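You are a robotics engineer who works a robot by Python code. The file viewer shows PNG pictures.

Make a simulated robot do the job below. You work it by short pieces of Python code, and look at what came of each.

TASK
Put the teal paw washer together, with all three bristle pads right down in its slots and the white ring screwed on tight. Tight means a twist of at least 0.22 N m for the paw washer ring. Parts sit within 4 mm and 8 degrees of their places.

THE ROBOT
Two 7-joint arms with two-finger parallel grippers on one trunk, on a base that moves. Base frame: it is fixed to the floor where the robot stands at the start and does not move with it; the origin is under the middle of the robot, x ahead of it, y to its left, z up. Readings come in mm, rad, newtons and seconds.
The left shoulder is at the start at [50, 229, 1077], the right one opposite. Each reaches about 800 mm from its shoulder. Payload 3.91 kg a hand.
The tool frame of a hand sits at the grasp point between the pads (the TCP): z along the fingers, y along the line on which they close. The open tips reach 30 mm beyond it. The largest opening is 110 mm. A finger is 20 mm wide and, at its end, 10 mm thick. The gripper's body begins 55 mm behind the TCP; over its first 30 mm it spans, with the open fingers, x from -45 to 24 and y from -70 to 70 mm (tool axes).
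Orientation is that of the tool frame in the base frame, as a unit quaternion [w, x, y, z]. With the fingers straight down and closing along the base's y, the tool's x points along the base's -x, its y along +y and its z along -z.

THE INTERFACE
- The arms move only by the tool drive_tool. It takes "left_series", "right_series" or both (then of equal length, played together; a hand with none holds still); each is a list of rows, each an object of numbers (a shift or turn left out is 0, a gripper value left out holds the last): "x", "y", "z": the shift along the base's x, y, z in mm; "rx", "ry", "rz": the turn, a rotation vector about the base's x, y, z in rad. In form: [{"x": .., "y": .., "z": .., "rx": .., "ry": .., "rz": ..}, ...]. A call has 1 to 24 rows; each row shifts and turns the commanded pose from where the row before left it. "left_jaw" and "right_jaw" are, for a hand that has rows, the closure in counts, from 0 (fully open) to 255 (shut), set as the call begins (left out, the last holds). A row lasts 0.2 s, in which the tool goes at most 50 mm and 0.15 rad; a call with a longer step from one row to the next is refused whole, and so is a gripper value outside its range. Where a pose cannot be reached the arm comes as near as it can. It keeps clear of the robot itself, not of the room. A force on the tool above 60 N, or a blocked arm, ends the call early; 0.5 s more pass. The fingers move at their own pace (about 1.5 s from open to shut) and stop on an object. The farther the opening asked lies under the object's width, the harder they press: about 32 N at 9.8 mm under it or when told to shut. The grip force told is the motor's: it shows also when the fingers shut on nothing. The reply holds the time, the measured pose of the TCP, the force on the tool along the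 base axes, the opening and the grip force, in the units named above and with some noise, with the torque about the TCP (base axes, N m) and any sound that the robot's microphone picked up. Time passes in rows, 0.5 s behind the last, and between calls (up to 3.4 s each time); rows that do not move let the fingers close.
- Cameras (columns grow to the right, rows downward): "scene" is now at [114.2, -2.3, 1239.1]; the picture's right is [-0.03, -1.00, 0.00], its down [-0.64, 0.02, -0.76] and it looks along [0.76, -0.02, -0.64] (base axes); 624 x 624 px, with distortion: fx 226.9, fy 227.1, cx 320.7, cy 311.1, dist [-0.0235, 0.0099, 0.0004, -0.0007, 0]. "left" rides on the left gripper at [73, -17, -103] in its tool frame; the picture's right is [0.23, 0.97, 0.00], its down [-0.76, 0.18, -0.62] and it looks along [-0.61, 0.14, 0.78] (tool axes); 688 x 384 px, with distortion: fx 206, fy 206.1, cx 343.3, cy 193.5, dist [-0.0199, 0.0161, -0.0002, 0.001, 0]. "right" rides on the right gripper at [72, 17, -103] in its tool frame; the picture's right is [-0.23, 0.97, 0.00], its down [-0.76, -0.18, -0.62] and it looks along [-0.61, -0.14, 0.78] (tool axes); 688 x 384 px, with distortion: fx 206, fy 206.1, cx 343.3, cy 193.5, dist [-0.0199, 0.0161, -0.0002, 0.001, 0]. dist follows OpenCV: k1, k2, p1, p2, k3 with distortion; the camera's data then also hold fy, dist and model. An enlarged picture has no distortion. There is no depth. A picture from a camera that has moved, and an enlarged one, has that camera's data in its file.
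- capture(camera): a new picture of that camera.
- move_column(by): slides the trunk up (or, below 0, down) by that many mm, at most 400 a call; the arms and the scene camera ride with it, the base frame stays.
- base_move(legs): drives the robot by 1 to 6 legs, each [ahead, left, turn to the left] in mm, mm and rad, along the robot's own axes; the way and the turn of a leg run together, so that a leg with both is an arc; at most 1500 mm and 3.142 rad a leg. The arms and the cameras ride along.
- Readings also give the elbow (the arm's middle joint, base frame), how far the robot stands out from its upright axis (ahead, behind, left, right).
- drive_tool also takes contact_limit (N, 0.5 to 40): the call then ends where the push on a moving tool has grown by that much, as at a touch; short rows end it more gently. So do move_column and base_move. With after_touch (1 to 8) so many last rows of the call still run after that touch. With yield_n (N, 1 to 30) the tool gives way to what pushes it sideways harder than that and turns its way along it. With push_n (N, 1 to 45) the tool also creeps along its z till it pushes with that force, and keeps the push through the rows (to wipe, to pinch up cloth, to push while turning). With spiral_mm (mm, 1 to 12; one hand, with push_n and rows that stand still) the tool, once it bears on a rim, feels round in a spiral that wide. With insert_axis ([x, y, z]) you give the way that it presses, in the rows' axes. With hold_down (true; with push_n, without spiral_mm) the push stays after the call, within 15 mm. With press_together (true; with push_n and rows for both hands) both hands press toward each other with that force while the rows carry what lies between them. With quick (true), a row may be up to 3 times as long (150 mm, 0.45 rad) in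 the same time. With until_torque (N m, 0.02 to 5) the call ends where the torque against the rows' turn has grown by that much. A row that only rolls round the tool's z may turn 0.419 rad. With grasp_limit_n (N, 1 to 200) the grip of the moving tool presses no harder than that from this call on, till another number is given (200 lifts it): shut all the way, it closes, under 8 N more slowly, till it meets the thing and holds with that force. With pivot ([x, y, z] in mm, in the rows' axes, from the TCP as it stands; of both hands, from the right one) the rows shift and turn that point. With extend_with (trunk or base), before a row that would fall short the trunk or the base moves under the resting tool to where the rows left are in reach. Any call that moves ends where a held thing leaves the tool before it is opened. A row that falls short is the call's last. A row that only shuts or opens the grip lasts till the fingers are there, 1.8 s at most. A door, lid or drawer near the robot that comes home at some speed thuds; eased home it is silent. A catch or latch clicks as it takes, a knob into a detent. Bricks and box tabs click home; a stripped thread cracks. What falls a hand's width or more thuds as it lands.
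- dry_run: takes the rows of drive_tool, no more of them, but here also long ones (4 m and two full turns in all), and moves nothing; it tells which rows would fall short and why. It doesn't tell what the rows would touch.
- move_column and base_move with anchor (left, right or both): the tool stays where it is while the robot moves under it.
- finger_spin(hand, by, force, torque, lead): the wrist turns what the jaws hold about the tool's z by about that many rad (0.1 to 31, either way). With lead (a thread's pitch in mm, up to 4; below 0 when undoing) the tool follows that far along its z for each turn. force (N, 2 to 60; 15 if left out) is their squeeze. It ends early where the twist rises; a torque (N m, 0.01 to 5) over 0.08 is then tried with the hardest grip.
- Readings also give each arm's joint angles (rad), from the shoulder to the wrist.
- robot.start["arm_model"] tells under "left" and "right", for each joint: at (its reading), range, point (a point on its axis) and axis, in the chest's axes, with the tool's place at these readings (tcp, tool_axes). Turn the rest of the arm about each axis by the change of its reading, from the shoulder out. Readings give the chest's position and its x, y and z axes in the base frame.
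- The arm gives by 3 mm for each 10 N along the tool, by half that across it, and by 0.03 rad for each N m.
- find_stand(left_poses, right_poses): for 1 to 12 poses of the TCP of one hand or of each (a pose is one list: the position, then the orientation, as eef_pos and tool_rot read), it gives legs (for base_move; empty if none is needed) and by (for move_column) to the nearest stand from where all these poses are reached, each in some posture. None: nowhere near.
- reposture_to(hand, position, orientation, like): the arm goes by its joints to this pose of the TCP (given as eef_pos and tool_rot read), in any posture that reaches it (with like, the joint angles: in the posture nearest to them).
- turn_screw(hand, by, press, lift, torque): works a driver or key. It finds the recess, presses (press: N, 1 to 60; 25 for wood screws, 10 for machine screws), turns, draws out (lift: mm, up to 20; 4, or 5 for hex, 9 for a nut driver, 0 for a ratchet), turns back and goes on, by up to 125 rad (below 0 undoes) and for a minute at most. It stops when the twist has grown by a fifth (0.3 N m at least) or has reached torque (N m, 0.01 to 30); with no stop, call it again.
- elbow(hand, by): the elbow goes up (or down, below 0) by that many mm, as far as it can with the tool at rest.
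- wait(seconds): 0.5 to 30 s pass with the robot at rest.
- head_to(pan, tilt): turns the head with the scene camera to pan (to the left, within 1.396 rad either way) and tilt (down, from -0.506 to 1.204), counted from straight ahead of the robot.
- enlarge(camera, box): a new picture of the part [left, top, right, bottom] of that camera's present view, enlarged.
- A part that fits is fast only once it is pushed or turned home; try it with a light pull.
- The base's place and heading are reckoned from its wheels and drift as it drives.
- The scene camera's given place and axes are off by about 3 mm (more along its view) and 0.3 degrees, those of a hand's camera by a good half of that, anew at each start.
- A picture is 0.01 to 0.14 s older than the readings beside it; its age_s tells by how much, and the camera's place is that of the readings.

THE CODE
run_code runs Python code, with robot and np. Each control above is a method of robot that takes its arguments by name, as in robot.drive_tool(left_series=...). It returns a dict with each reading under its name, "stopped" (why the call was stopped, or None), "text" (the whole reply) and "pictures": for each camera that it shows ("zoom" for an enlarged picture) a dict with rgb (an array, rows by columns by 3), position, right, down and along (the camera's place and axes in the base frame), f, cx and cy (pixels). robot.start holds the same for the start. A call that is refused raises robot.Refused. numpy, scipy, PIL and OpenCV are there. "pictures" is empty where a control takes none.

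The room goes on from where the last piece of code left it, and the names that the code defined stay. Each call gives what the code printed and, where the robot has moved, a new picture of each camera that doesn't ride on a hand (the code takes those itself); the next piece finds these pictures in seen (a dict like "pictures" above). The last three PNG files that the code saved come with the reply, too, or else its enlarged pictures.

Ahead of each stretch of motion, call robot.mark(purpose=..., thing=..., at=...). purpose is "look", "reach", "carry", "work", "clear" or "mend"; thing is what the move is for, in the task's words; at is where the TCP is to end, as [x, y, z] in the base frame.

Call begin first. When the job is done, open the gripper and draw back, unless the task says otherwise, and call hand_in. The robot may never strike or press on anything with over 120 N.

Request:
begin()

```text
The code runs in /workdir/runs/start0.
clock: 0.0
left_eef_pos: [483.3, 231.8, 1067.2]
left_tool_rot: [0.0, -0.001, 1.0, 0.0]
left_wrist_force: [0.4, 0.2, -0.1]
left_wrist_torque: [0.02, 0.04, 0.05]
left_finger_gap: 110.0
left_finger_force: 0.1
left_joint angles: [1.803, 0.735, -1.332, 1.517, -1.407, 1.97, -2.304]
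left_elbow: [285.9, 422.1, 1134.6]
right_eef_pos: [337.3, -101.9, 1092.2]
right_tool_rot: [0.0, 0.0, 1.0, 0.001]
right_wrist_force: [-0.1, -1.0, 0.0]
right_wrist_torque: [-0.02, 0.01, 0.0]
right_finger_gap: 110.0
right_finger_force: 0.1
right_joint angles: [1.794, 0.529, -1.107, 1.951, -1.141, 2.011, -1.574]
right_elbow: [317.1, -370.3, 1147.8]
trunk travel left (down, up): [-297.0, 206.0]
robot x, y, heading: [3.9, -2.1, 0.002]
stands out: [532.0, 295.0, 491.0, 438.0]
chest position: [-0.0, -0.3, 1076.3]
chest axes: [[1.0, 0.0, 0.0], [0.0, 1.0, 0.0], [0.0, 0.0, 1.0]]
head pan, tilt: [-0.028, 0.7]
at 0 s; pictures: scene
```

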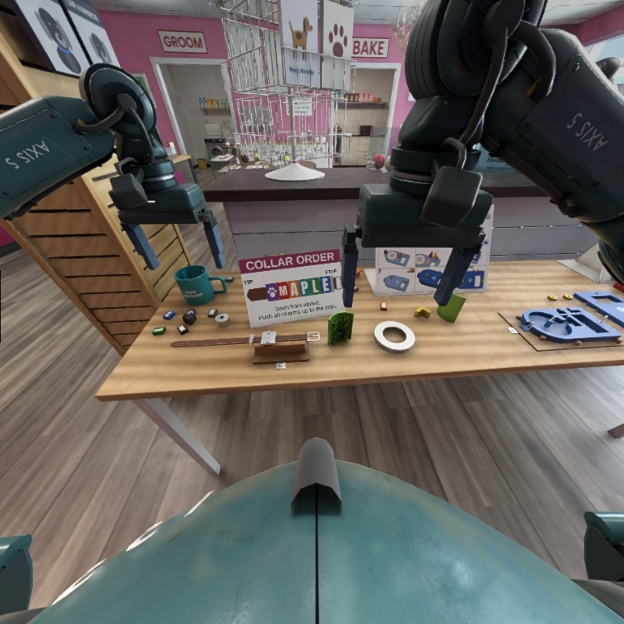

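```python
from PIL import Image
import cv2
def save(p,name):
    Image.fromarray(p['rgb']).save(name)
print(robot.start.keys())
print({k:v for k,v in robot.start['pictures']['scene'].items() if k!='rgb'})
print(robot.start['arm_model'])
a=robot.enlarge(camera='scene',box=[130,230,330,400]);save(a['pictures']['zoom'],'a.png')
b=robot.enlarge(camera='scene',box=[300,230,500,400]);save(b['pictures']['zoom'],'b.png')
c=robot.enlarge(camera='scene',box=[450,220,624,400]);save(c['pictures']['zoom'],'c.png')
print({k:v for k,v in c['pictures']['zoom'].items() if k!='rgb'})
```

```text
dict_keys(['stopped', 'text', 'clock', 'left_eef_pos', 'left_tool_rot', 'left_wrist_force', 'left_wrist_torque', 'left_finger_gap', 'left_finger_force', 'left_joint angles', 'left_elbow', 'right_eef_pos', 'right_tool_rot', 'right_wrist_force', 'right_wrist_torque', 'right_finger_gap', 'right_finger_force', 'right_joint angles', 'right_elbow', 'trunk travel left (down, up)', 'robot x, y, heading', 'stands out', 'chest position', 'chest axes', 'head pan, tilt', 'pictures', 'arm_model'])
{'position': array([ 114.2,   -2.3, 1239.1]), 'right': array([-0.0272, -0.9996,  0.    ]), 'down': array([-0.6444,  0.0175, -0.7645]), 'along': array([ 0.7642, -0.0208, -0.6446]), 'f': 226.9, 'cx': 320.7, 'cy': 311.1, 'fy': 227.1, 'dist': array([-0.0235,  0.0099,  0.0004, -0.0007,  0.    ]), 'model': 'radial', 'age_s': 0.03}
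{'left': {'at': [1.80258, 0.73513, -1.33116, 1.51721, -1.40708, 1.9703, -2.30349], 'range': [[-1.15192, 2.96706], [-0.40143, 2.56563], [-2.56563, 2.56563], [0.03491, 2.51327], [-2.86234, 2.86234], [-2.00713, 2.00713], [-3.00197, 3.00197]], 'point': [[50.0, 164.6, 0.0], [50.0, 229.0, 0.0], [117.1, 291.4, 15.8], [285.4, 422.5, 60.4], [358.5, 371.0, 100.8], [484.4, 231.5, 180.2], [484.4, 231.5, 125.2]], 'axis': [[0.0, -1.0, 0.0], [-0.2297, 0.0, 0.9733], [-0.722, -0.6706, -0.1704], [0.378, -0.176, -0.9089], [-0.6174, 0.6837, -0.3892], [0.7423, 0.6701, -0.0004], [0.0001, 0.0005, 1.0]], 'slides': [False, False, False, False, False, False, False], 'tcp': [484.4, 231.5, -9.8], 'tool_axes': [[-1.0, -0.0017, 0.0001], [-0.0017, 1.0, -0.0005], [-0.0001, -0.0005, -1.0]]}, 'right': {'at': [1.79455, 0.52866, -1.10671, 1.95058, -1.1411, 2.00992, -1.57464], 'range': [[-1.15192, 2.96706], [-0.40143, 2.56563], [-2.56563, 2.56563], [0.03491, 2.51327], [-2.86234, 2.86234], [-2.00713, 2.00713], [-3.00197, 3.00197]], 'point': [[50.0, -164.6, 0.0], [50.0, -229.0, 0.0], [128.3, -275.9, 17.8], [317.8, -369.9, 70.1], [336.4, -286.8, 118.7], [337.2, -102.3, 205.8], [337.2, -102.2, 150.8]], 'axis': [[0.0, -1.0, 0.0], [0.2218, 0.0, -0.9751], [0.842, -0.5044, 0.1916], [-0.4185, -0.3865, 0.8219], [0.004, 0.9041, 0.4273], [-1.0, 0.0046, -0.0002], [0.0002, 0.0023, -1.0]], 'slides': [False, False, False, False, False, False, False], 'tcp': [337.2, -101.9, 15.8], 'tool_axes': [[-1.0, 0.0006, -0.0002], [0.0006, 1.0, 0.0023], [0.0002, 0.0023, -1.0]]}}
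{'position': array([ 114.2,   -2.3, 1239.1]), 'right': array([-0.0272, -0.9996,  0.    ]), 'down': array([-0.6444,  0.0175, -0.7645]), 'along': array([ 0.7642, -0.0208, -0.6446]), 'f': 775.1, 'cx': -435.5, 'cy': 316.1, 'age_s': 0.03}
at 0 s; pictures: a.png, b.png, c.png
```

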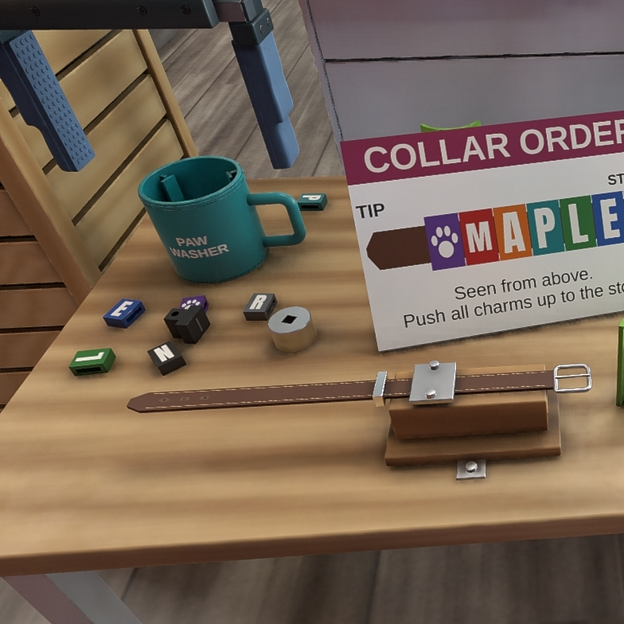

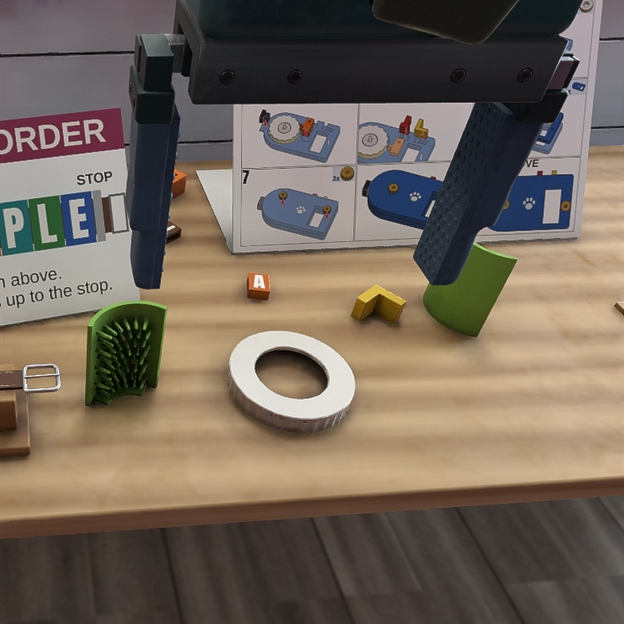

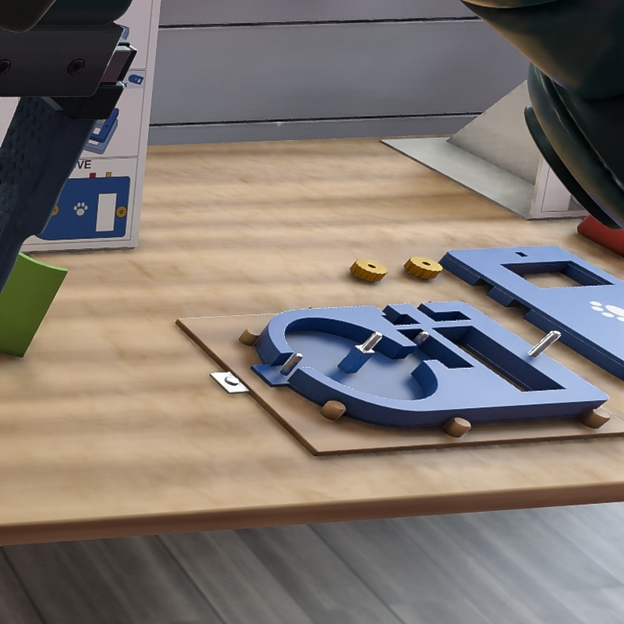

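```python
L0=robot.capture(camera='left')['pictures']['left'];R0=robot.capture(camera='right')['pictures']['right'];S0=robot.capture(camera='scene')['pictures']['scene']
def up(p,name,k=2):
    Image.fromarray(p['rgb']).resize((p['rgb'].shape[1]*k,p['rgb'].shape[0]*k),Image.LANCZOS).save(name)
up(L0,'a.png');up(R0,'b.png')
for p in (L0,R0): print({k:v for k,v in p.items() if k!='rgb'})
c=robot.enlarge(camera='scene',box=[160,240,264,344]);save(c['pictures']['zoom'],'c.png')
```

```text
{'position': array([ 412.7,  213.4, 1169.4]), 'right': array([-0.2275,  0.9738, -0.001 ]), 'down': array([0.761 , 0.1785, 0.6237]), 'along': array([ 0.6076,  0.1412, -0.7816]), 'f': 206.0, 'cx': 343.3, 'cy': 193.5, 'fy': 206.1, 'dist': array([-0.0199,  0.0161, -0.0002,  0.001 ,  0.    ]), 'model': 'radial', 'age_s': 0.045}
{'position': array([ 263.8,  -84.2, 1195.8]), 'right': array([0.2272, 0.9738, 0.002 ]), 'down': array([ 0.7615, -0.179 ,  0.6229]), 'along': array([ 0.6071, -0.14  , -0.7823]), 'f': 206.0, 'cx': 343.3, 'cy': 193.5, 'fy': 206.1, 'dist': array([-0.0199,  0.0161, -0.0002,  0.001 ,  0.    ]), 'model': 'radial', 'age_s': 0.051}
at 0 s; pictures: a.png, b.png, c.png
```

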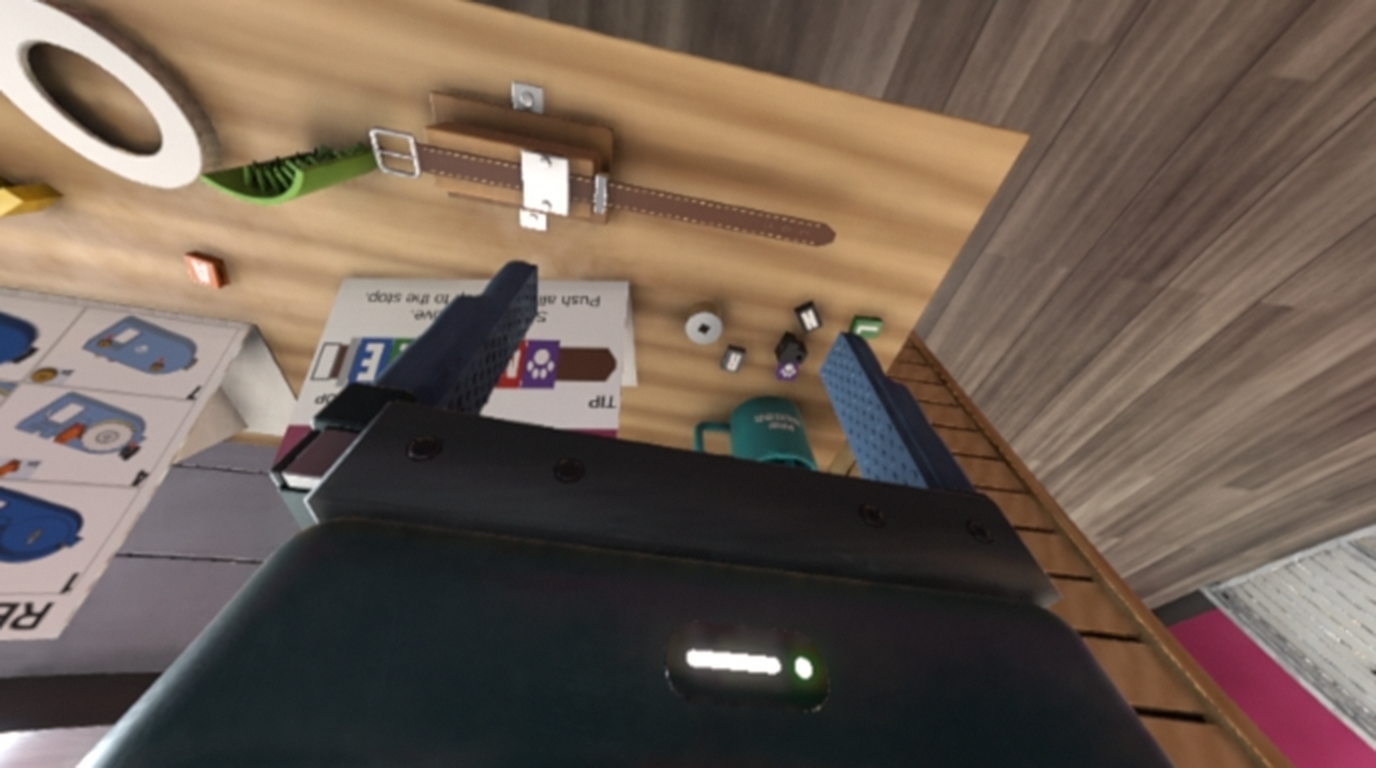

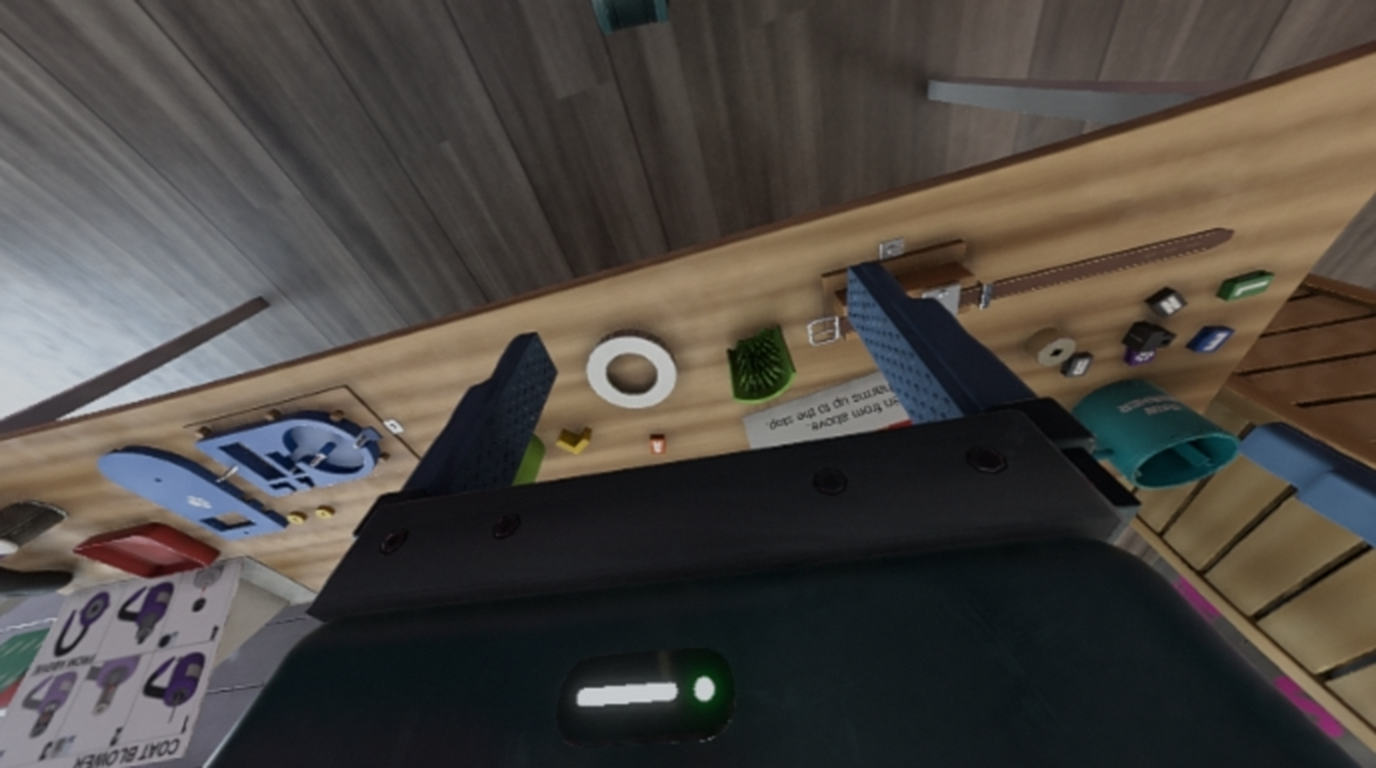

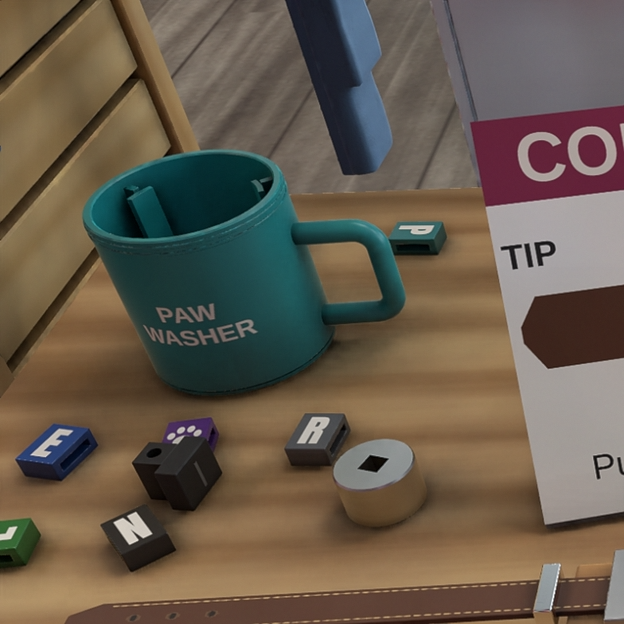

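```python
from scipy.spatial.transform import Rotation as Rot
from scipy.optimize import least_squares
def KD(p):
    K=np.array([[p['f'],0,p['cx']],[0,p.get('fy',p['f']),p['cy']],[0,0,1.]]);D=np.array(p.get('dist',np.zeros(5)),float);return K,D
def ray(p,u,v):
    K,D=KD(p)
    x,y=cv2.undistortPointsIter(np.array([[[u,v]]],float),K,D,None,None,(cv2.TERM_CRITERIA_COUNT|cv2.TERM_CRITERIA_EPS,100,1e-9))[0,0]
    d=x*np.array(p['right'])+y*np.array(p['down'])+np.array(p['along'])
    return np.array(p['position'],float),d/np.linalg.norm(d)
def onz(p,u,v,z):
    o,d=ray(p,u,v);return o+d*(z-o[2])/d[2]
def proj(p,X):
    X=np.atleast_2d(np.array(X,float))-np.array(p['position'])
    c=X@np.array([p['right'],p['down'],p['along']]).T
    K,D=KD(p)
    return cv2.projectPoints(c.reshape(-1,1,3),np.zeros(3),np.zeros(3),K,D)[0].reshape(-1,2)
def tri(*obs):
    A=np.zeros((3,3));b=np.zeros(3);rs=[]
    for p,u,v in obs:
        o,d=ray(p,u,v);M=np.eye(3)-np.outer(d,d);A+=M;b+=M@o;rs.append((o,M))
    X=np.linalg.solve(A,b)
    return X.round(1),[round(float(np.linalg.norm(M@(X-o))),1) for o,M in rs]
za=a['pictures']['zoom'];zb=b['pictures']['zoom'];zc=c['pictures']['zoom']
print('screw',tri((za,472,467),(L0,527/2,97/2),(R0,891/2,248/2)))
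print('corner',tri((S0,96,396),(L0,1029/2,134/2)))
print('disk hole',tri((zc,374,464),(L0,704/2,328/2),(R0,1056/2,349/2)))
print('A',tri((zb,259,281),(L0,202/2,270/2),(R0,657/2,445/2)))
print('strap tip',tri((za,127,404),(L0,835/2,235/2),(R0,1234/2,233/2)))
def zoom(cam,box,name):
    p=robot.enlarge(camera=cam,box=[int(x) for x in box])['pictures']['zoom'];save(p,name);return p
z1=zoom('scene',[310,295,380,365],'a.png')
z2=zoom('scene',[415,275,485,345],'b.png')
z3=zoom('left',[90,50,210,120],'c.png')
print(z3['rgb'].shape,z1['f'],z3['f'])
```

```text
screw (array([465.4,  91. , 765. ]), [2.6, 1.5, 1.1])
corner (array([396.2, 508. , 758.4]), [1.6, 1.6])
disk hole (array([626.1, 281. , 788.3]), [2.2, 1.1, 1.9])
A (array([ 688.8, -226.1,  772.9]), [2.5, 2.7, 1.2])
strap tip (array([497.3, 361.3, 817.6]), [1.6, 0.4, 1.3])
(382, 688, 3) 2018.7 1102.4
at 0 s; pictures: a.png, b.png, c.png
```

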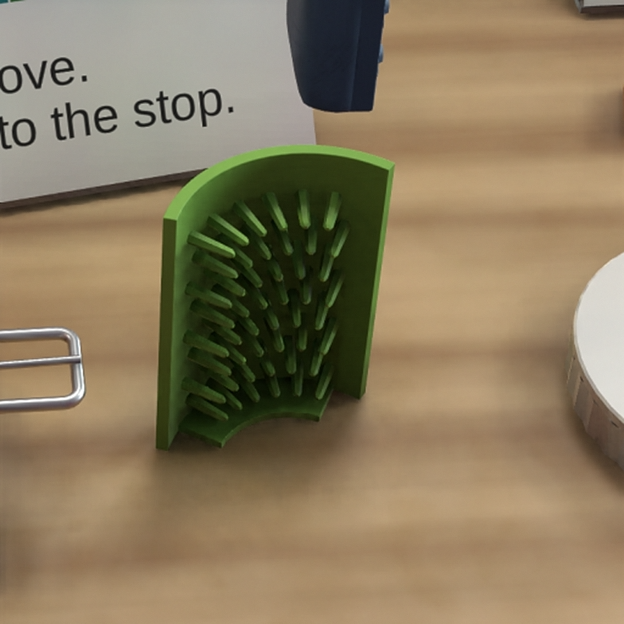

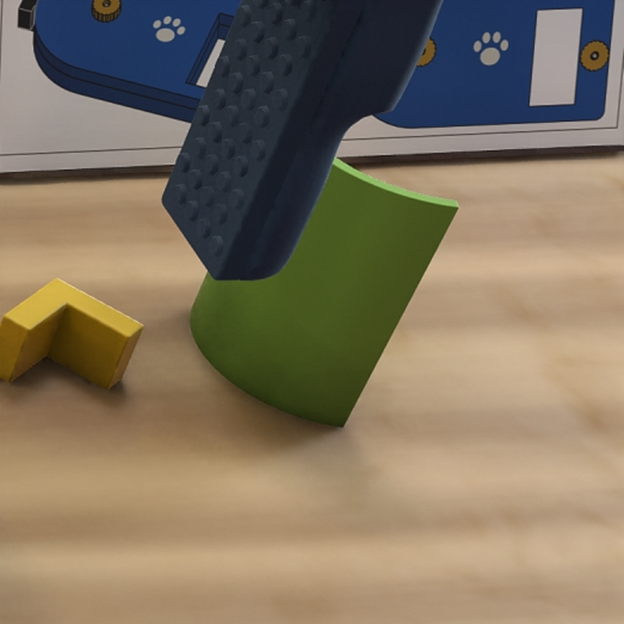

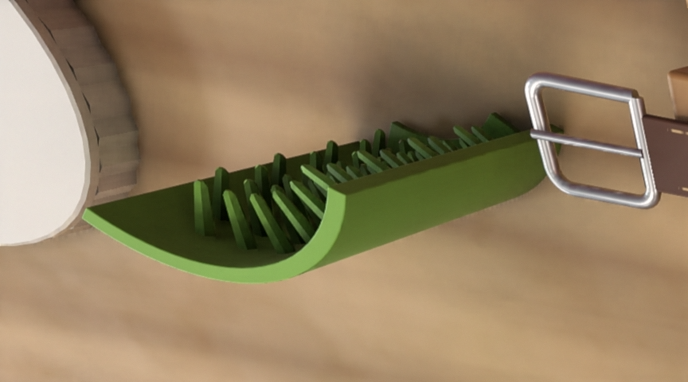

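```python
print('L outer',tri((z1,164,217),(z3,346,193)))
print('L inner',tri((z1,177,219),(z3,331,186)))
print('R outer',tri((z1,395,163),(z3,83,216)))
print('R inner',tri((z1,390,169),(z3,89,208)))
for uv in [(157,447),(170,448),(361,398),(365,395),(222,446),(319,420)]: print(uv,onz(z1,*uv,760).round(1))
z4=zoom('right',[515,175,635,255],'a.png')
z5=zoom('scene',[165,252,235,322],'b.png')
z6=zoom('scene',[360,302,430,372],'c.png')
```

```text
L outer (array([532.9, -32.2, 856.4]), [1.8, 1.8])
L inner (array([532.2, -35.7, 856. ]), [1.9, 1.9])
R outer (array([ 554.4, -100.5,  856.4]), [1.6, 1.6])
R inner (array([552.2, -98.7, 855.9]), [1.7, 1.7])
(157, 447) [534.4 -33.1 760. ]
(170, 448) [533.9 -37.2 760. ]
(361, 398) [553.3 -99.5 760. ]
(365, 395) [ 554.6 -100.9  760. ]
(222, 446) [534.3 -53.5 760. ]
(319, 420) [544.3 -85.  760. ]
at 0 s; pictures: a.png, b.png, c.png
```

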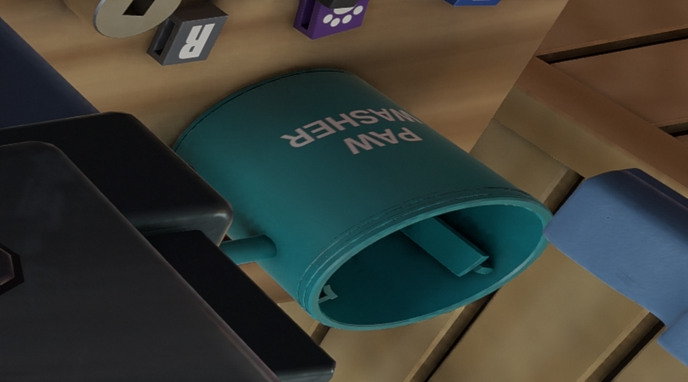

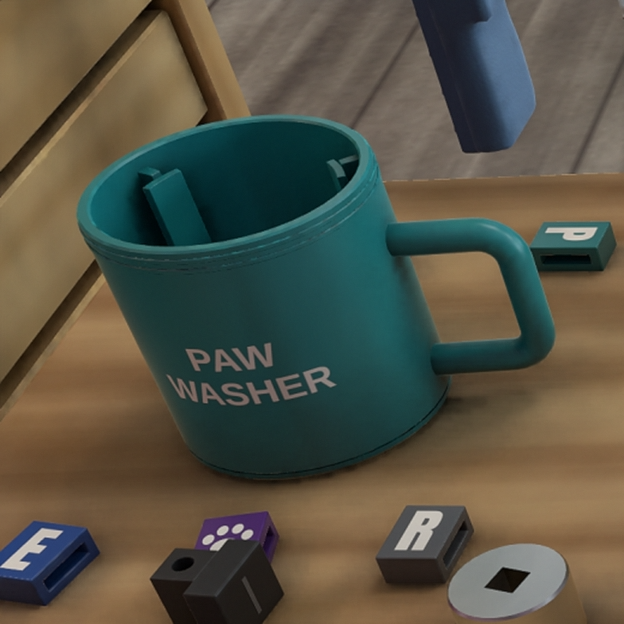

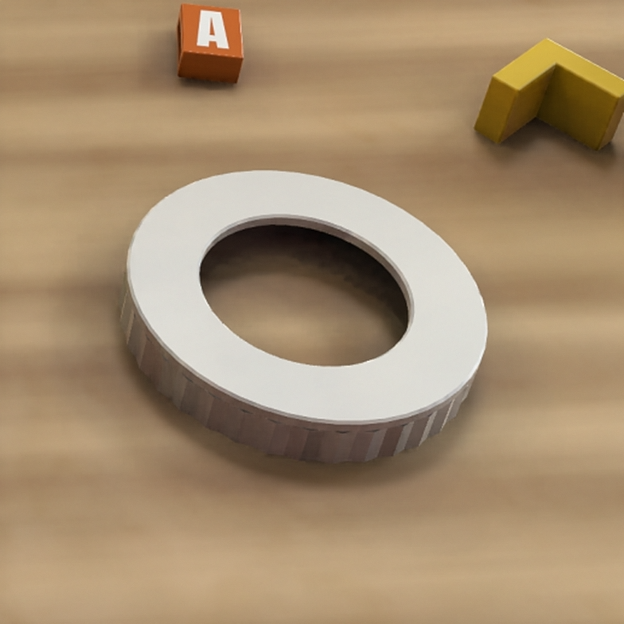

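```python
def circ(P):
    P=np.array(P)[:,:2]
    A=np.c_[2*P,np.ones(len(P))];s=np.linalg.lstsq(A,(P**2).sum(1),rcond=None)[0]
    c=s[:2];r=np.sqrt(s[2]+c@c);return c.round(1),round(r,1),np.abs(np.linalg.norm(P-c,axis=1)-r).max().round(1)
def fitc(obs,x0):
    def f(x):
        return np.concatenate([[np.linalg.norm(onz(p,u,v,x[2])[:2]-x[:2])-x[3] for u,v in pts] for p,pts in obs])
    s=least_squares(f,x0);return s.x.round(1),np.abs(s.fun).max().round(1)
rimS=[(78,213),(100,170),(160,135),(230,118),(290,115),(345,127),(371,157),(350,192),(290,227),(220,248),(150,253),(100,241)]
rimR=[(307,306),(330,270),(390,228),(450,203),(510,196),(545,208),(548,245),(500,283),(440,314),(370,329),(325,323)]
print(fitc([(z5,rimS),(z4,rimR)],[730,370,870,50]))
for z in (865,870,875,880): print(z,circ([onz(z5,*q,z) for q in rimS]))
print('base',circ([onz(z5,*q,760) for q in [(195,458),(230,476),(280,480),(340,471),(400,446),(435,418),(451,390)]]))
ringo=[(128,262),(145,215),(200,179),(265,170),(340,182),(420,222),(470,275),(487,325),(470,378),(420,410),(340,420),(260,405),(190,368),(145,320)]
ringi=[(199,268),(220,230),(275,214),(340,226),(395,264),(414,310),(390,353),(330,366),(260,349),(215,310)]
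for z in (775,780,785): print(z,circ([onz(z6,*q,z) for q in ringo]),circ([onz(z6,*q,z) for q in ringi]))
print('ring bottom',circ([onz(z6,*q,760) for q in [(121,320),(140,370),(200,424),(270,455),(340,463),(410,451),(450,425)]]))
print('rib1',tri((z5,143,187),(z4,459,276)),tri((z5,178,169),(z4,489,257)))
print('rib1 alt',tri((z5,178,169),(z4,459,276)),tri((z5,143,187),(z4,489,257)))
print('sign bl',onz(za,380,351,760),tri((za,380,351),(L0,629/2,282/2)))
print('sign br',tri((zb,141,304),(L0,342/2,279/2)))
z7=zoom('scene',[235,235,305,305],'a.png')
z8=zoom('left',[110,125,340,255],'b.png')
z9=zoom('scene',[230,225,380,345],'c.png')
```

```text
(array([759.7, 399.2, 869.7,  49.1]), np.float64(3.1))
865 (array([766.1, 403.3]), np.float64(49.7), np.float64(1.8))
870 (array([757.4, 397.9]), np.float64(49.0), np.float64(1.8))
875 (array([748.7, 392.5]), np.float64(48.4), np.float64(1.7))
880 (array([740., 387.]), np.float64(47.7), np.float64(1.7))
base (array([769.7, 404.7]), np.float64(49.6), np.float64(0.5))
775 (array([ 556.6, -223.3]), np.float64(55.6), np.float64(0.8)) (array([ 556.8, -223.9]), np.float64(33.6), np.float64(0.8))
780 (array([ 551.9, -221. ]), np.float64(55.0), np.float64(0.8)) (array([ 552. , -221.5]), np.float64(33.2), np.float64(0.7))
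785 (array([ 547.1, -218.6]), np.float64(54.4), np.float64(0.8)) (array([ 547.3, -219.2]), np.float64(32.9), np.float64(0.7))
ring bottom (array([ 552.8, -222. ]), np.float64(55.6), np.float64(0.4))
rib1 (array([831.1, 477.3, 828.6]), [3.3, 3.3]) (array([730.1, 395.3, 889.7]), [0.3, 0.3])
rib1 alt (array([783.4, 429.7, 861.4]), [1.4, 1.4]) (array([769.8, 436.5, 861.8]), [1.3, 1.3])
sign bl [610.74367186 194.44257486 760.        ] (array([606.6, 194.5, 762.5]), [1.7, 1.7])
sign br (array([669.4, -98.4, 763.7]), [0.2, 0.2])
at 0 s; pictures: a.png, b.png, c.png
```

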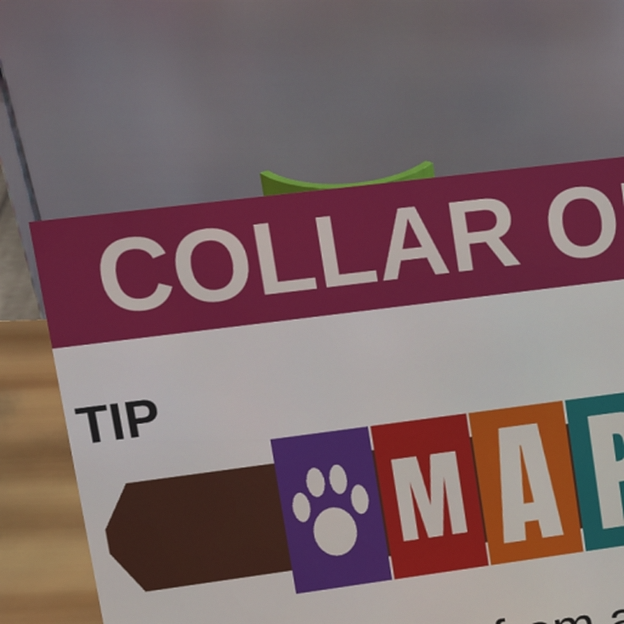

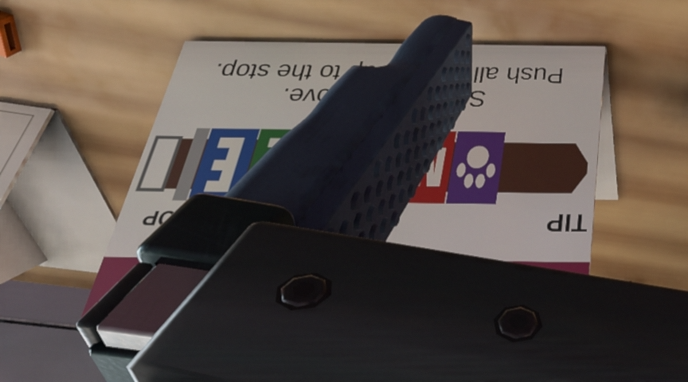

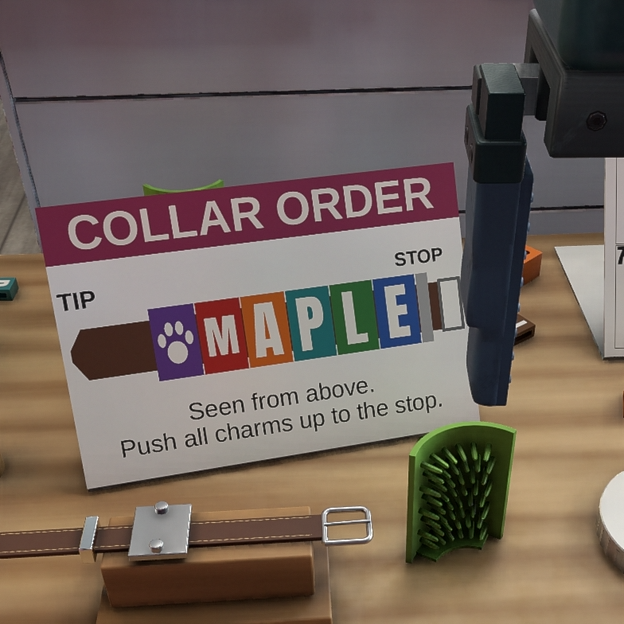

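```python
np.set_printoptions(suppress=True,precision=2,linewidth=160)
print('pad3 corners',onz(z7,261,173,856),onz(z7,433,163,856),onz(z7,345,187,856))
print('pad2 top corner',onz(z2,458,207,856),'bottom',onz(z2,344,427,760))
print('pad2 circ',circ([onz(z2,*q,760) for q in [(344,427),(300,419),(260,403),(225,380),(200,352),(190,320)]]))
p1o=[(164,217),(178,193),(205,171),(245,153),(295,144),(345,148),(375,155),(395,163)]
print('pad1 circ',circ([onz(z1,*q,856) for q in p1o]),circ([onz(z3,*q,856) for q in [(83,216),(130,247),(190,273),(250,283),(295,276),(325,255),(341,225),(346,193)]]))
print('leg',onz(S0,218,473,0),onz(S0,612,436,0))
print('edge',[onz(S0,*q,760) for q in [(96,396),(200,390),(320,381),(450,372),(620,360)]])
print('far edge',onz(za,300,178,760),onz(zb,600,147,760))
print('panel foot',onz(S0,120,360,0),onz(S0,150,322,0),onz(S0,185,268,0))
print('handle',onz(z5,400,238,843),onz(z5,490,233,843),onz(z5,445,358,783),onz(z5,525,352,783))
print('handle L',tri((z5,530,350),(L0,701/2,428/2)))
print('sign top-left',tri((z9,47,266),(z8,590,263)), 'back foot',onz(z8,619,199,760))
for z in (880,900,920): print(z,onz(z9,36,208,z),onz(z9,453,163,z))
print('wheel',[onz(R0,315,12,z) for z in (0,100,200)])
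zz=zoom('right',[230,0,430,110],'a.png')
zy=zoom('scene',[0,100,260,360],'b.png')
zx=zoom('left',[330,175,450,245],'c.png')
```

```text
pad3 corners [903.41 187.42 856.  ] [910.84 116.02 856.  ] [889.54 150.41 856.  ]
pad2 top corner [ 614.78 -430.48  856.  ] bottom [ 613.57 -429.73  760.  ]
pad2 circ (array([ 654.1, -437.1]), np.float64(41.5), np.float64(0.3))
pad1 circ (array([522.2, -75.1]), np.float64(43.9), np.float64(0.3)) (array([519.6, -72.3]), np.float64(43.2), np.float64(0.2))
leg [438.15 462.76   0.  ] [  545.51 -1518.82     0.  ]
edge [array([395.35, 504.29, 760.  ]), array([404.95, 271.14, 760.  ]), array([422.01,  -9.04, 760.  ]), array([ 437.48, -334.84,  760.  ]), array([ 461.73, -801.56,  760.  ])]
far edge [946.47 370.19 760.  ] [1002.3  -797.38  760.  ]
panel foot [1105.04 1337.52    0.  ] [1484.8  1340.73    0.  ] [2361.55 1434.04    0.  ]
handle [759.76 344.39 843.  ] [762.38 311.98 843.  ] [767.5  348.27 783.  ] [770.78 317.93 783.  ]
handle L (array([777.8, 318.4, 779.6]), [0.7, 0.7])
sign top-left (array([684.3, 211.4, 901.8]), [1.4, 1.4]) back foot [742.73 226.48 760.  ]
880 [815.06 255.75 880.  ] [889.69 -90.04 880.  ]
900 [776.03 241.37 900.  ] [846.5  -85.16 900.  ]
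920 [736.99 227.   920.  ] [803.31 -80.27 920.  ]
wheel [array([ 175.35, -188.92,    0.  ]), array([ 182.75, -180.16,  100.  ]), array([ 190.14, -171.4 ,  200.  ])]
at 0 s; pictures: a.png, b.png, c.png
```

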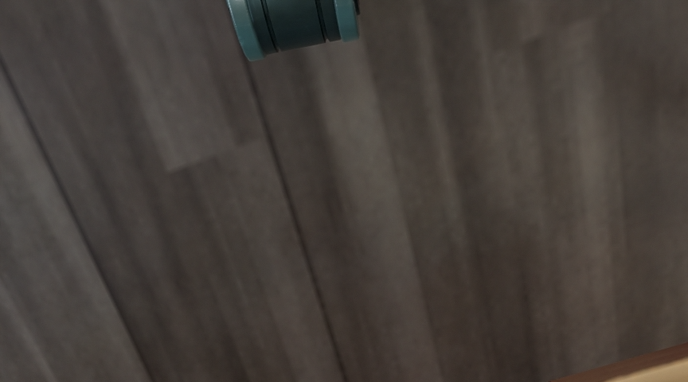

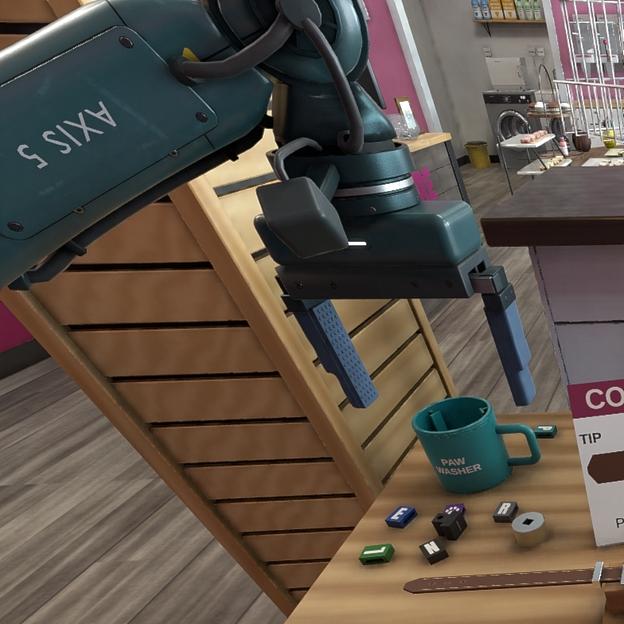

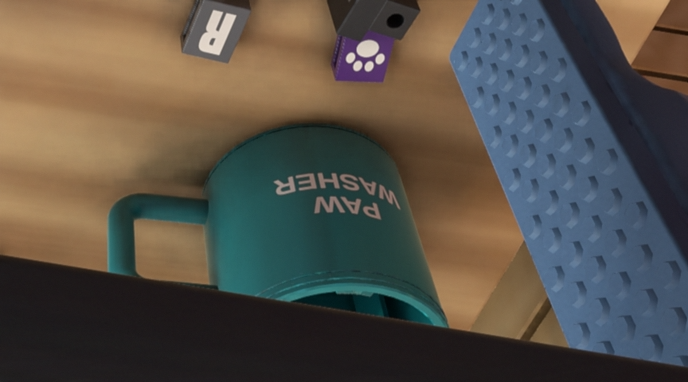

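```python
AM=robot.start['arm_model']
def fk(h,q,full=False):
    m=AM[h];T=np.eye(4);pts=[]
    for i in range(7):
        p=np.array(m['point'][i]);a=np.array(m['axis'][i]);a=a/np.linalg.norm(a)
        pts.append(T[:3,:3]@p+T[:3,3])
        R=Rot.from_rotvec(a*(q[i]-m['at'][i])).as_matrix();M=np.eye(4);M[:3,:3]=R;M[:3,3]=p-R@p;T=T@M
    P=T[:3,:3]@np.array(m['tcp'])+T[:3,3];R=T[:3,:3]@np.array(m['tool_axes']).T
    return (P,R,np.array(pts)) if full else (P,R)
Rz=lambda d:Rot.from_euler('z',d,degrees=True).as_matrix()
RD=np.diag([-1.,1,-1])
def down(psi): return Rz(psi)@RD
def side(az,tilt):
    # hand comes from azimuth az, fingers dip by tilt, camera on top
    a,t=np.radians([az,tilt]);z=np.array([-np.cos(a)*np.cos(t),-np.sin(a)*np.cos(t),-np.sin(t)])
    x=np.array([0,0,1.]);x=x-z*(x@z);x/=np.linalg.norm(x);return np.c_[x,np.cross(z,x),z]
def quat(R): q=Rot.from_matrix(R).as_quat();return [float(q[3]),*map(float,q[:3])]
def mat(q): return Rot.from_quat([*q[1:],q[0]]).as_matrix()
def ik(h,P,R,stand,q0=None):
    bx,by,hd,cz=stand;Rb=Rz(hd);Pc=Rb.T@(np.array(P,float)-[bx,by,cz]);Rc=Rb.T@R
    rg=np.array(AM[h]['range']);q0=np.clip(np.array(AM[h]['at'] if q0 is None else q0),rg[:,0]+.02,rg[:,1]-.02)
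    def f(q):
        p,r=fk(h,q);return np.r_[p-Pc,200*Rot.from_matrix(r@Rc.T).as_rotvec(),0.5*(q-q0)]
    s=least_squares(f,q0,bounds=(rg[:,0],rg[:,1]));pts=fk(h,s.x,True)[2]
    return s.x,round(np.linalg.norm(s.fun[:6]),1),(Rb@pts[3]+[bx,by,cz]).round()
U=lambda d:np.array([np.cos(np.radians(d)),np.sin(np.radians(d)),0])
M0=np.array([767,404,0.])
def test(st):
    print('stand',st)
    for az in (110,130,150):
        print(' L',az,*ik('left',M0+22*U(az)+[0,0,812],side(az,8),st,[1.0,.7,-1,1.5,0,0.5,0]))
    qr=[1.6,0.3,-1.2,1.2,-1.2,1.6,0]
    for n,P,ps in [('pad2',[638,-400,872],-157),('pad3',[890,150,872],-84),('pad3up',[890,150,1000],-84),('s10',M0+42*U(10)+[0,0,900],-80),('s10up',M0+42*U(10)+[0,0,1000],-80),('s130',M0+42*U(130)+[0,0,1000],-140),('s250',M0+42*U(250)+[0,0,1000],-20),('far',M0+44*U(40)+[0,0,885],-100),('ring',[552,-221,797],-150)]:
        print(' R',n,*ik('right',P,down(ps),st,qr))
test((220,240,25,1150));test((180,260,35,1150))
poses=[[*map(float,P),*quat(down(ps))] for P,ps in [([638,-400,872],-157),([890,150,872],-84),(M0+44*U(40)+[0,0,885],-100),([552,-221,797],-150)]]
print(robot.find_stand(right_poses=poses)['text'])
```

```text
stand (220, 240, 25, 1150)
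 L 110 [ 1.03 -0.1  -1.35  0.13 -0.4   1.31 -2.05] 10.8 [430. 534. 995.]
 L 130 [ 0.77  0.2  -1.08  0.9  -0.65  0.69 -1.85] 0.0 [350. 602. 936.]
 L 150 [ 0.56  0.23 -0.97  1.23 -0.98  0.2  -1.6 ] 0.0 [302. 591. 898.]
 R pad2 [ 1.41  1.97 -1.85  1.12 -1.32  1.22 -0.87] 0.0 [ 394. -255. 1161.]
 R pad3 [ 1.39  0.78 -1.54  1.08 -1.64  1.42 -0.94] 0.0 [ 657.  -34. 1108.]
 R pad3up [ 1.6   0.8  -1.47  1.12 -1.61  1.68 -0.92] 0.0 [ 658.  -39. 1158.]
 R s10 [ 1.47  0.17 -1.59  0.82 -1.61  1.48 -0.65] 0.0 [ 654.  155. 1119.]
 R s10up [ 1.63  0.17 -1.54  0.84 -1.56  1.64 -0.64] 0.0 [ 656.  153. 1168.]
 R s130 [ 1.63  0.19 -1.53  1.11 -1.55  1.64  0.66] 0.0 [ 658.  148. 1168.]
 R s250 [ 1.6   0.43 -1.49  1.35 -1.56  1.67 -1.43] 0.0 [ 672.   76. 1161.]
 R far [ 1.45  0.08 -1.6   0.73 -1.62  1.45 -0.31] 0.0 [ 644.  178. 1112.]
 R ring [ 1.15  2.14 -2.    1.97 -1.66  0.76 -0.28] 0.0 [ 347. -252. 1205.]
stand (180, 260, 35, 1150)
 L 110 [ 1.04 -0.32 -1.24  0.13 -0.61  1.11 -1.98] 60.1 [ 362.  527. 1010.]
 L 130 [ 0.99 -0.33 -1.31  0.13 -0.37  0.92 -2.06] 15.9 [357. 518. 997.]
 L 150 [ 0.74 -0.16 -1.02  0.71 -0.73  0.38 -1.93] 0.0 [301. 542. 933.]
 R pad2 [ 1.64  2.01 -1.99  0.74 -1.32  1.31 -1.09] 0.0 [ 425. -200. 1134.]
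 R pad3 [ 1.34  1.03 -1.49  1.06 -1.61  1.41 -1.04] 0.0 [ 640.  -10. 1111.]
 R pad3up [ 1.58  1.05 -1.44  1.1  -1.63  1.7  -1.03] 0.0 [ 641.  -14. 1154.]
 R s10 [ 1.46  0.5  -1.56  1.   -1.63  1.48 -0.64] 0.0 [ 657.  153. 1118.]
 R s10up [ 1.61  0.51 -1.51  1.01 -1.58  1.66 -0.63] 0.0 [ 658.  152. 1163.]
 R s130 [ 1.6   0.52 -1.49  1.28 -1.57  1.67  0.67] 0.0 [ 659.  148. 1160.]
 R s250 [ 1.58  0.74 -1.45  1.46 -1.58  1.69 -1.46] 0.0 [ 662.   80. 1154.]
 R far [ 1.44  0.43 -1.57  0.94 -1.64  1.45 -0.28] 0.0 [ 652.  174. 1111.]
 R ring [ 1.24  2.28 -2.1   1.79 -1.49  0.76 -0.51] 0.0 [ 344. -205. 1203.]
legs: [[225.0, 0.0, 0.0], [0.0, 0.0, 1.571]]
by: 0.0
at 0 s; pictures: scene
```

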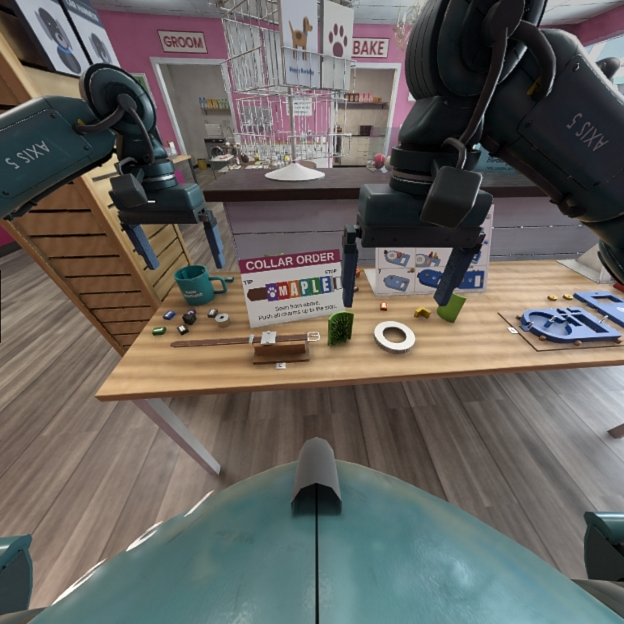

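```python
from scipy.spatial.transform import Slerp
from scipy.ndimage import gaussian_filter1d
print('bristle roots',tri((z1,335,194),(z3,202,235)),tri((z1,304,191),(z3,245,249)),tri((z1,270,194),(z3,282,253)))
print('bristle tips',tri((z1,329,226),(z3,200,182)),tri((z1,305,224),(z3,228,191)))
ST=dict(robot.start)
def upd(r,show=True):
    ST.update({k:v for k,v in r.items() if k!='pictures'})
    if show: print('\n'.join(l for l in r['text'].split('\n') if not l.startswith(('chest axes','head pan','trunk travel','stands'))))
    return r
def pose(h): return np.array(ST[h+'_eef_pos'],float),mat(ST[h+'_tool_rot'])
def torows(Ps,Rs):
    rows=[]
    for i in range(1,len(Ps)):
        d=Ps[i]-Ps[i-1];w=Rot.from_matrix(Rs[i]@Rs[i-1].T).as_rotvec()
        rows.append(dict(zip(('x','y','z','rx','ry','rz'),map(float,np.r_[d,w]))))
    return rows
def path(h,wps,v=40,w=0.13,n=None,blend=18,start=None):
    P0,R0=start or pose(h);Ps=[P0];Rs=[R0]
    for P,R in wps: Ps.append(np.array(P,float));Rs.append(Rs[-1] if R is None else R)
    Ps=np.array(Ps);RR=Rot.from_matrix(np.array(Rs))
    seg=np.maximum(np.maximum(np.linalg.norm(np.diff(Ps,axis=0),axis=1)/v,(RR[1:]*RR[:-1].inv()).magnitude()/w),1e-3)
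    T=np.r_[0,np.cumsum(seg)];tt=np.linspace(0,T[-1],1001)
    X=np.c_[[np.interp(tt,T,Ps[:,k]) for k in range(3)]].T
    if len(wps)>1 and blend:
        E=np.r_[2*X[0]-X[:0:-1],X,2*X[-1]-X[-2::-1]]
        X=gaussian_filter1d(E,min(200,blend/v/T[-1]*1000),axis=0)[1000:2001]
    n=n or max(2,int(np.ceil(T[-1]+2)))
    wt=np.minimum(1,np.minimum(np.arange(1,n+1),np.arange(n,0,-1))/3);s=np.clip(np.r_[0,np.cumsum(wt)]/wt.sum()*T[-1],0,T[-1])
    return torows(np.c_[[np.interp(s,tt,X[:,k]) for k in range(3)]].T,Slerp(T,RR)(s).as_matrix())
jaw=lambda mm:int(round(255*(1-mm/110)))
def go(h,wps,gap=None,v=40,w=0.13,n=None,blend=18,still=0,**kw):
    rows=path(h,wps,v,w,n,blend)+[{'x':0}]*still
    for i in range(0,len(rows),24):
        a={h+'_series':rows[i:i+24],**kw}
        if gap is not None: a[h+'_jaw']=jaw(gap)
        r=upd(robot.drive_tool(**a),False)
        if r['stopped']: break
    rep(h,r);return r
def rep(h,r):
    P,R=pose(h);print(h,'stop:',r['stopped'],'pos',P,'yaw',round(np.degrees(np.arctan2(R[1,1],R[0,1]))-90,1),'z',R[:,2].round(3).tolist(),'F',r[h+'_wrist_force'],'T',r[h+'_wrist_torque'],'gap',r[h+'_finger_gap'],r[h+'_finger_force'],'q',r[h+'_joint angles'])
    ex=[l for l in r['text'].split('\n') if l.split(':')[0] not in robot.start]
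    print('  ',ex)
def cap(c): return robot.capture(camera=c)['pictures'][c]
G1=np.array([521,-73.5,0])+41.4*U(17.5)
rows=path('right',[(G1+[0,0,925],down(-72.5))]);print(len(rows),robot.dry_run(right_series=rows)['text'])
robot.mark(purpose='reach',thing='first bristle pad',at=[*map(float,G1[:2]),873])
r=go('right',[(G1+[0,0,925],down(-72.5))],gap=26)
R1=cap('right');up(R1,'a.png')
```

```text
bristle roots (array([558.5, -84.9, 841.8]), [1.1, 1.1]) (array([560.4, -75.8, 841.1]), [1.4, 1.4]) (array([558.8, -65.6, 841.7]), [1.3, 1.3])
bristle tips (array([544.7, -81.3, 841. ]), [1.7, 1.7]) (array([545.1, -74.3, 841.6]), [1.6, 1.6])
12 every row is in reach
right stop: None pos [559.6 -61.5 924.8] yaw -72.3 z [-0.002, -0.003, -1.0] F [-0.1, -0.4, 0.5] T [0.0, -0.01, 0.02] gap 25.5 0.0 q [1.712, 0.229, -1.691, 1.119, -1.41, 1.555, -0.998]
   ["right joints allow a turn about the tool's z of: [4.014, -1.92]"]
at 3 s; pictures: scene, a.png
```

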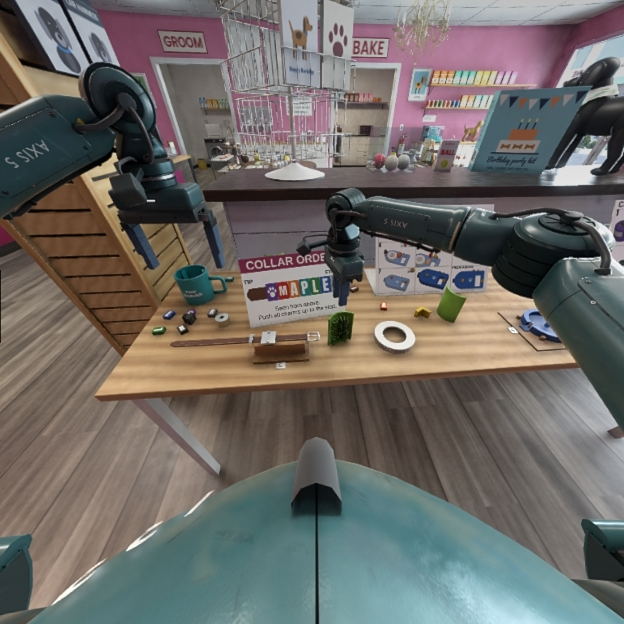

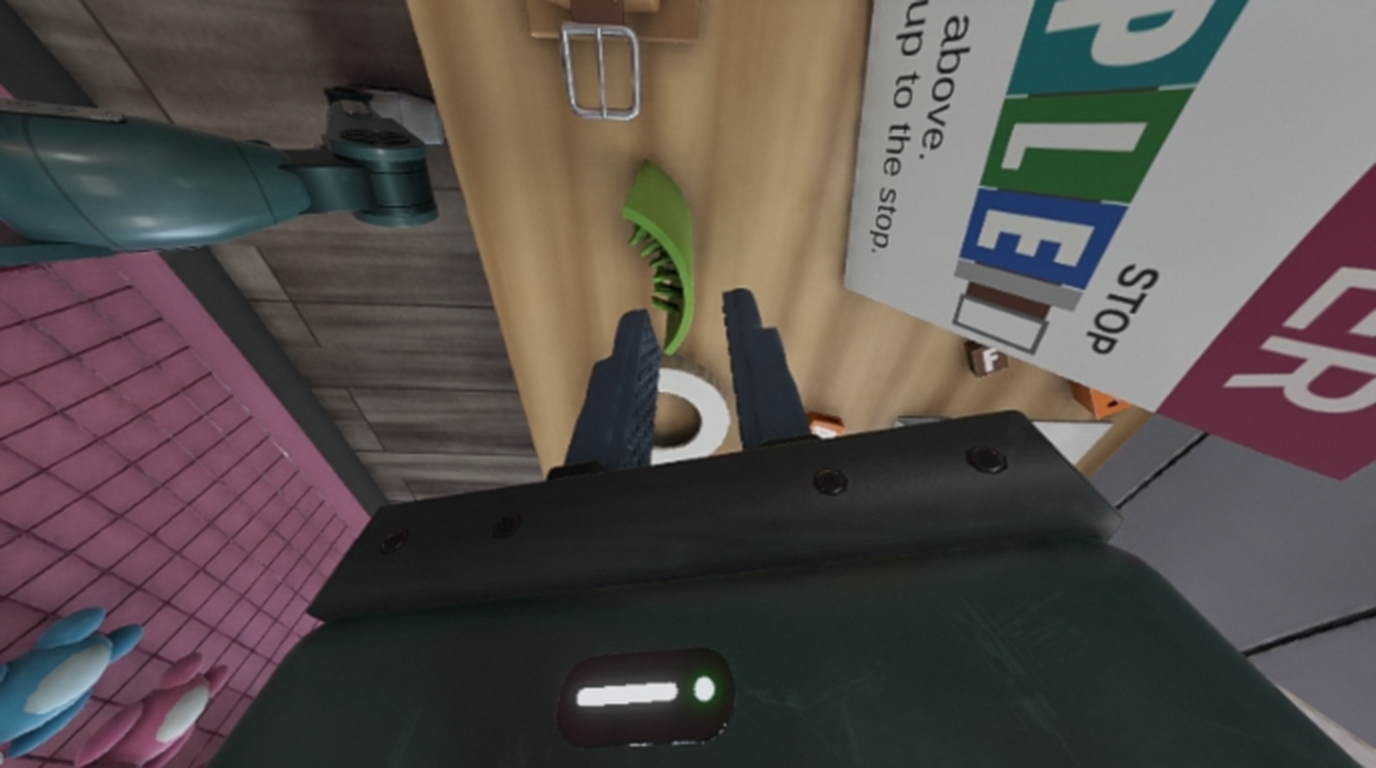

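```python
k1=zoom('right',[110,30,270,125],'a.png')
k2=zoom('right',[235,72,435,184],'b.png')
k3=zoom('scene',[280,200,420,355],'c.png')
print(R1['position'])
```

```text
[ 553.1   12.8 1028.9]
at 3 s; pictures: a.png, b.png, c.png
```

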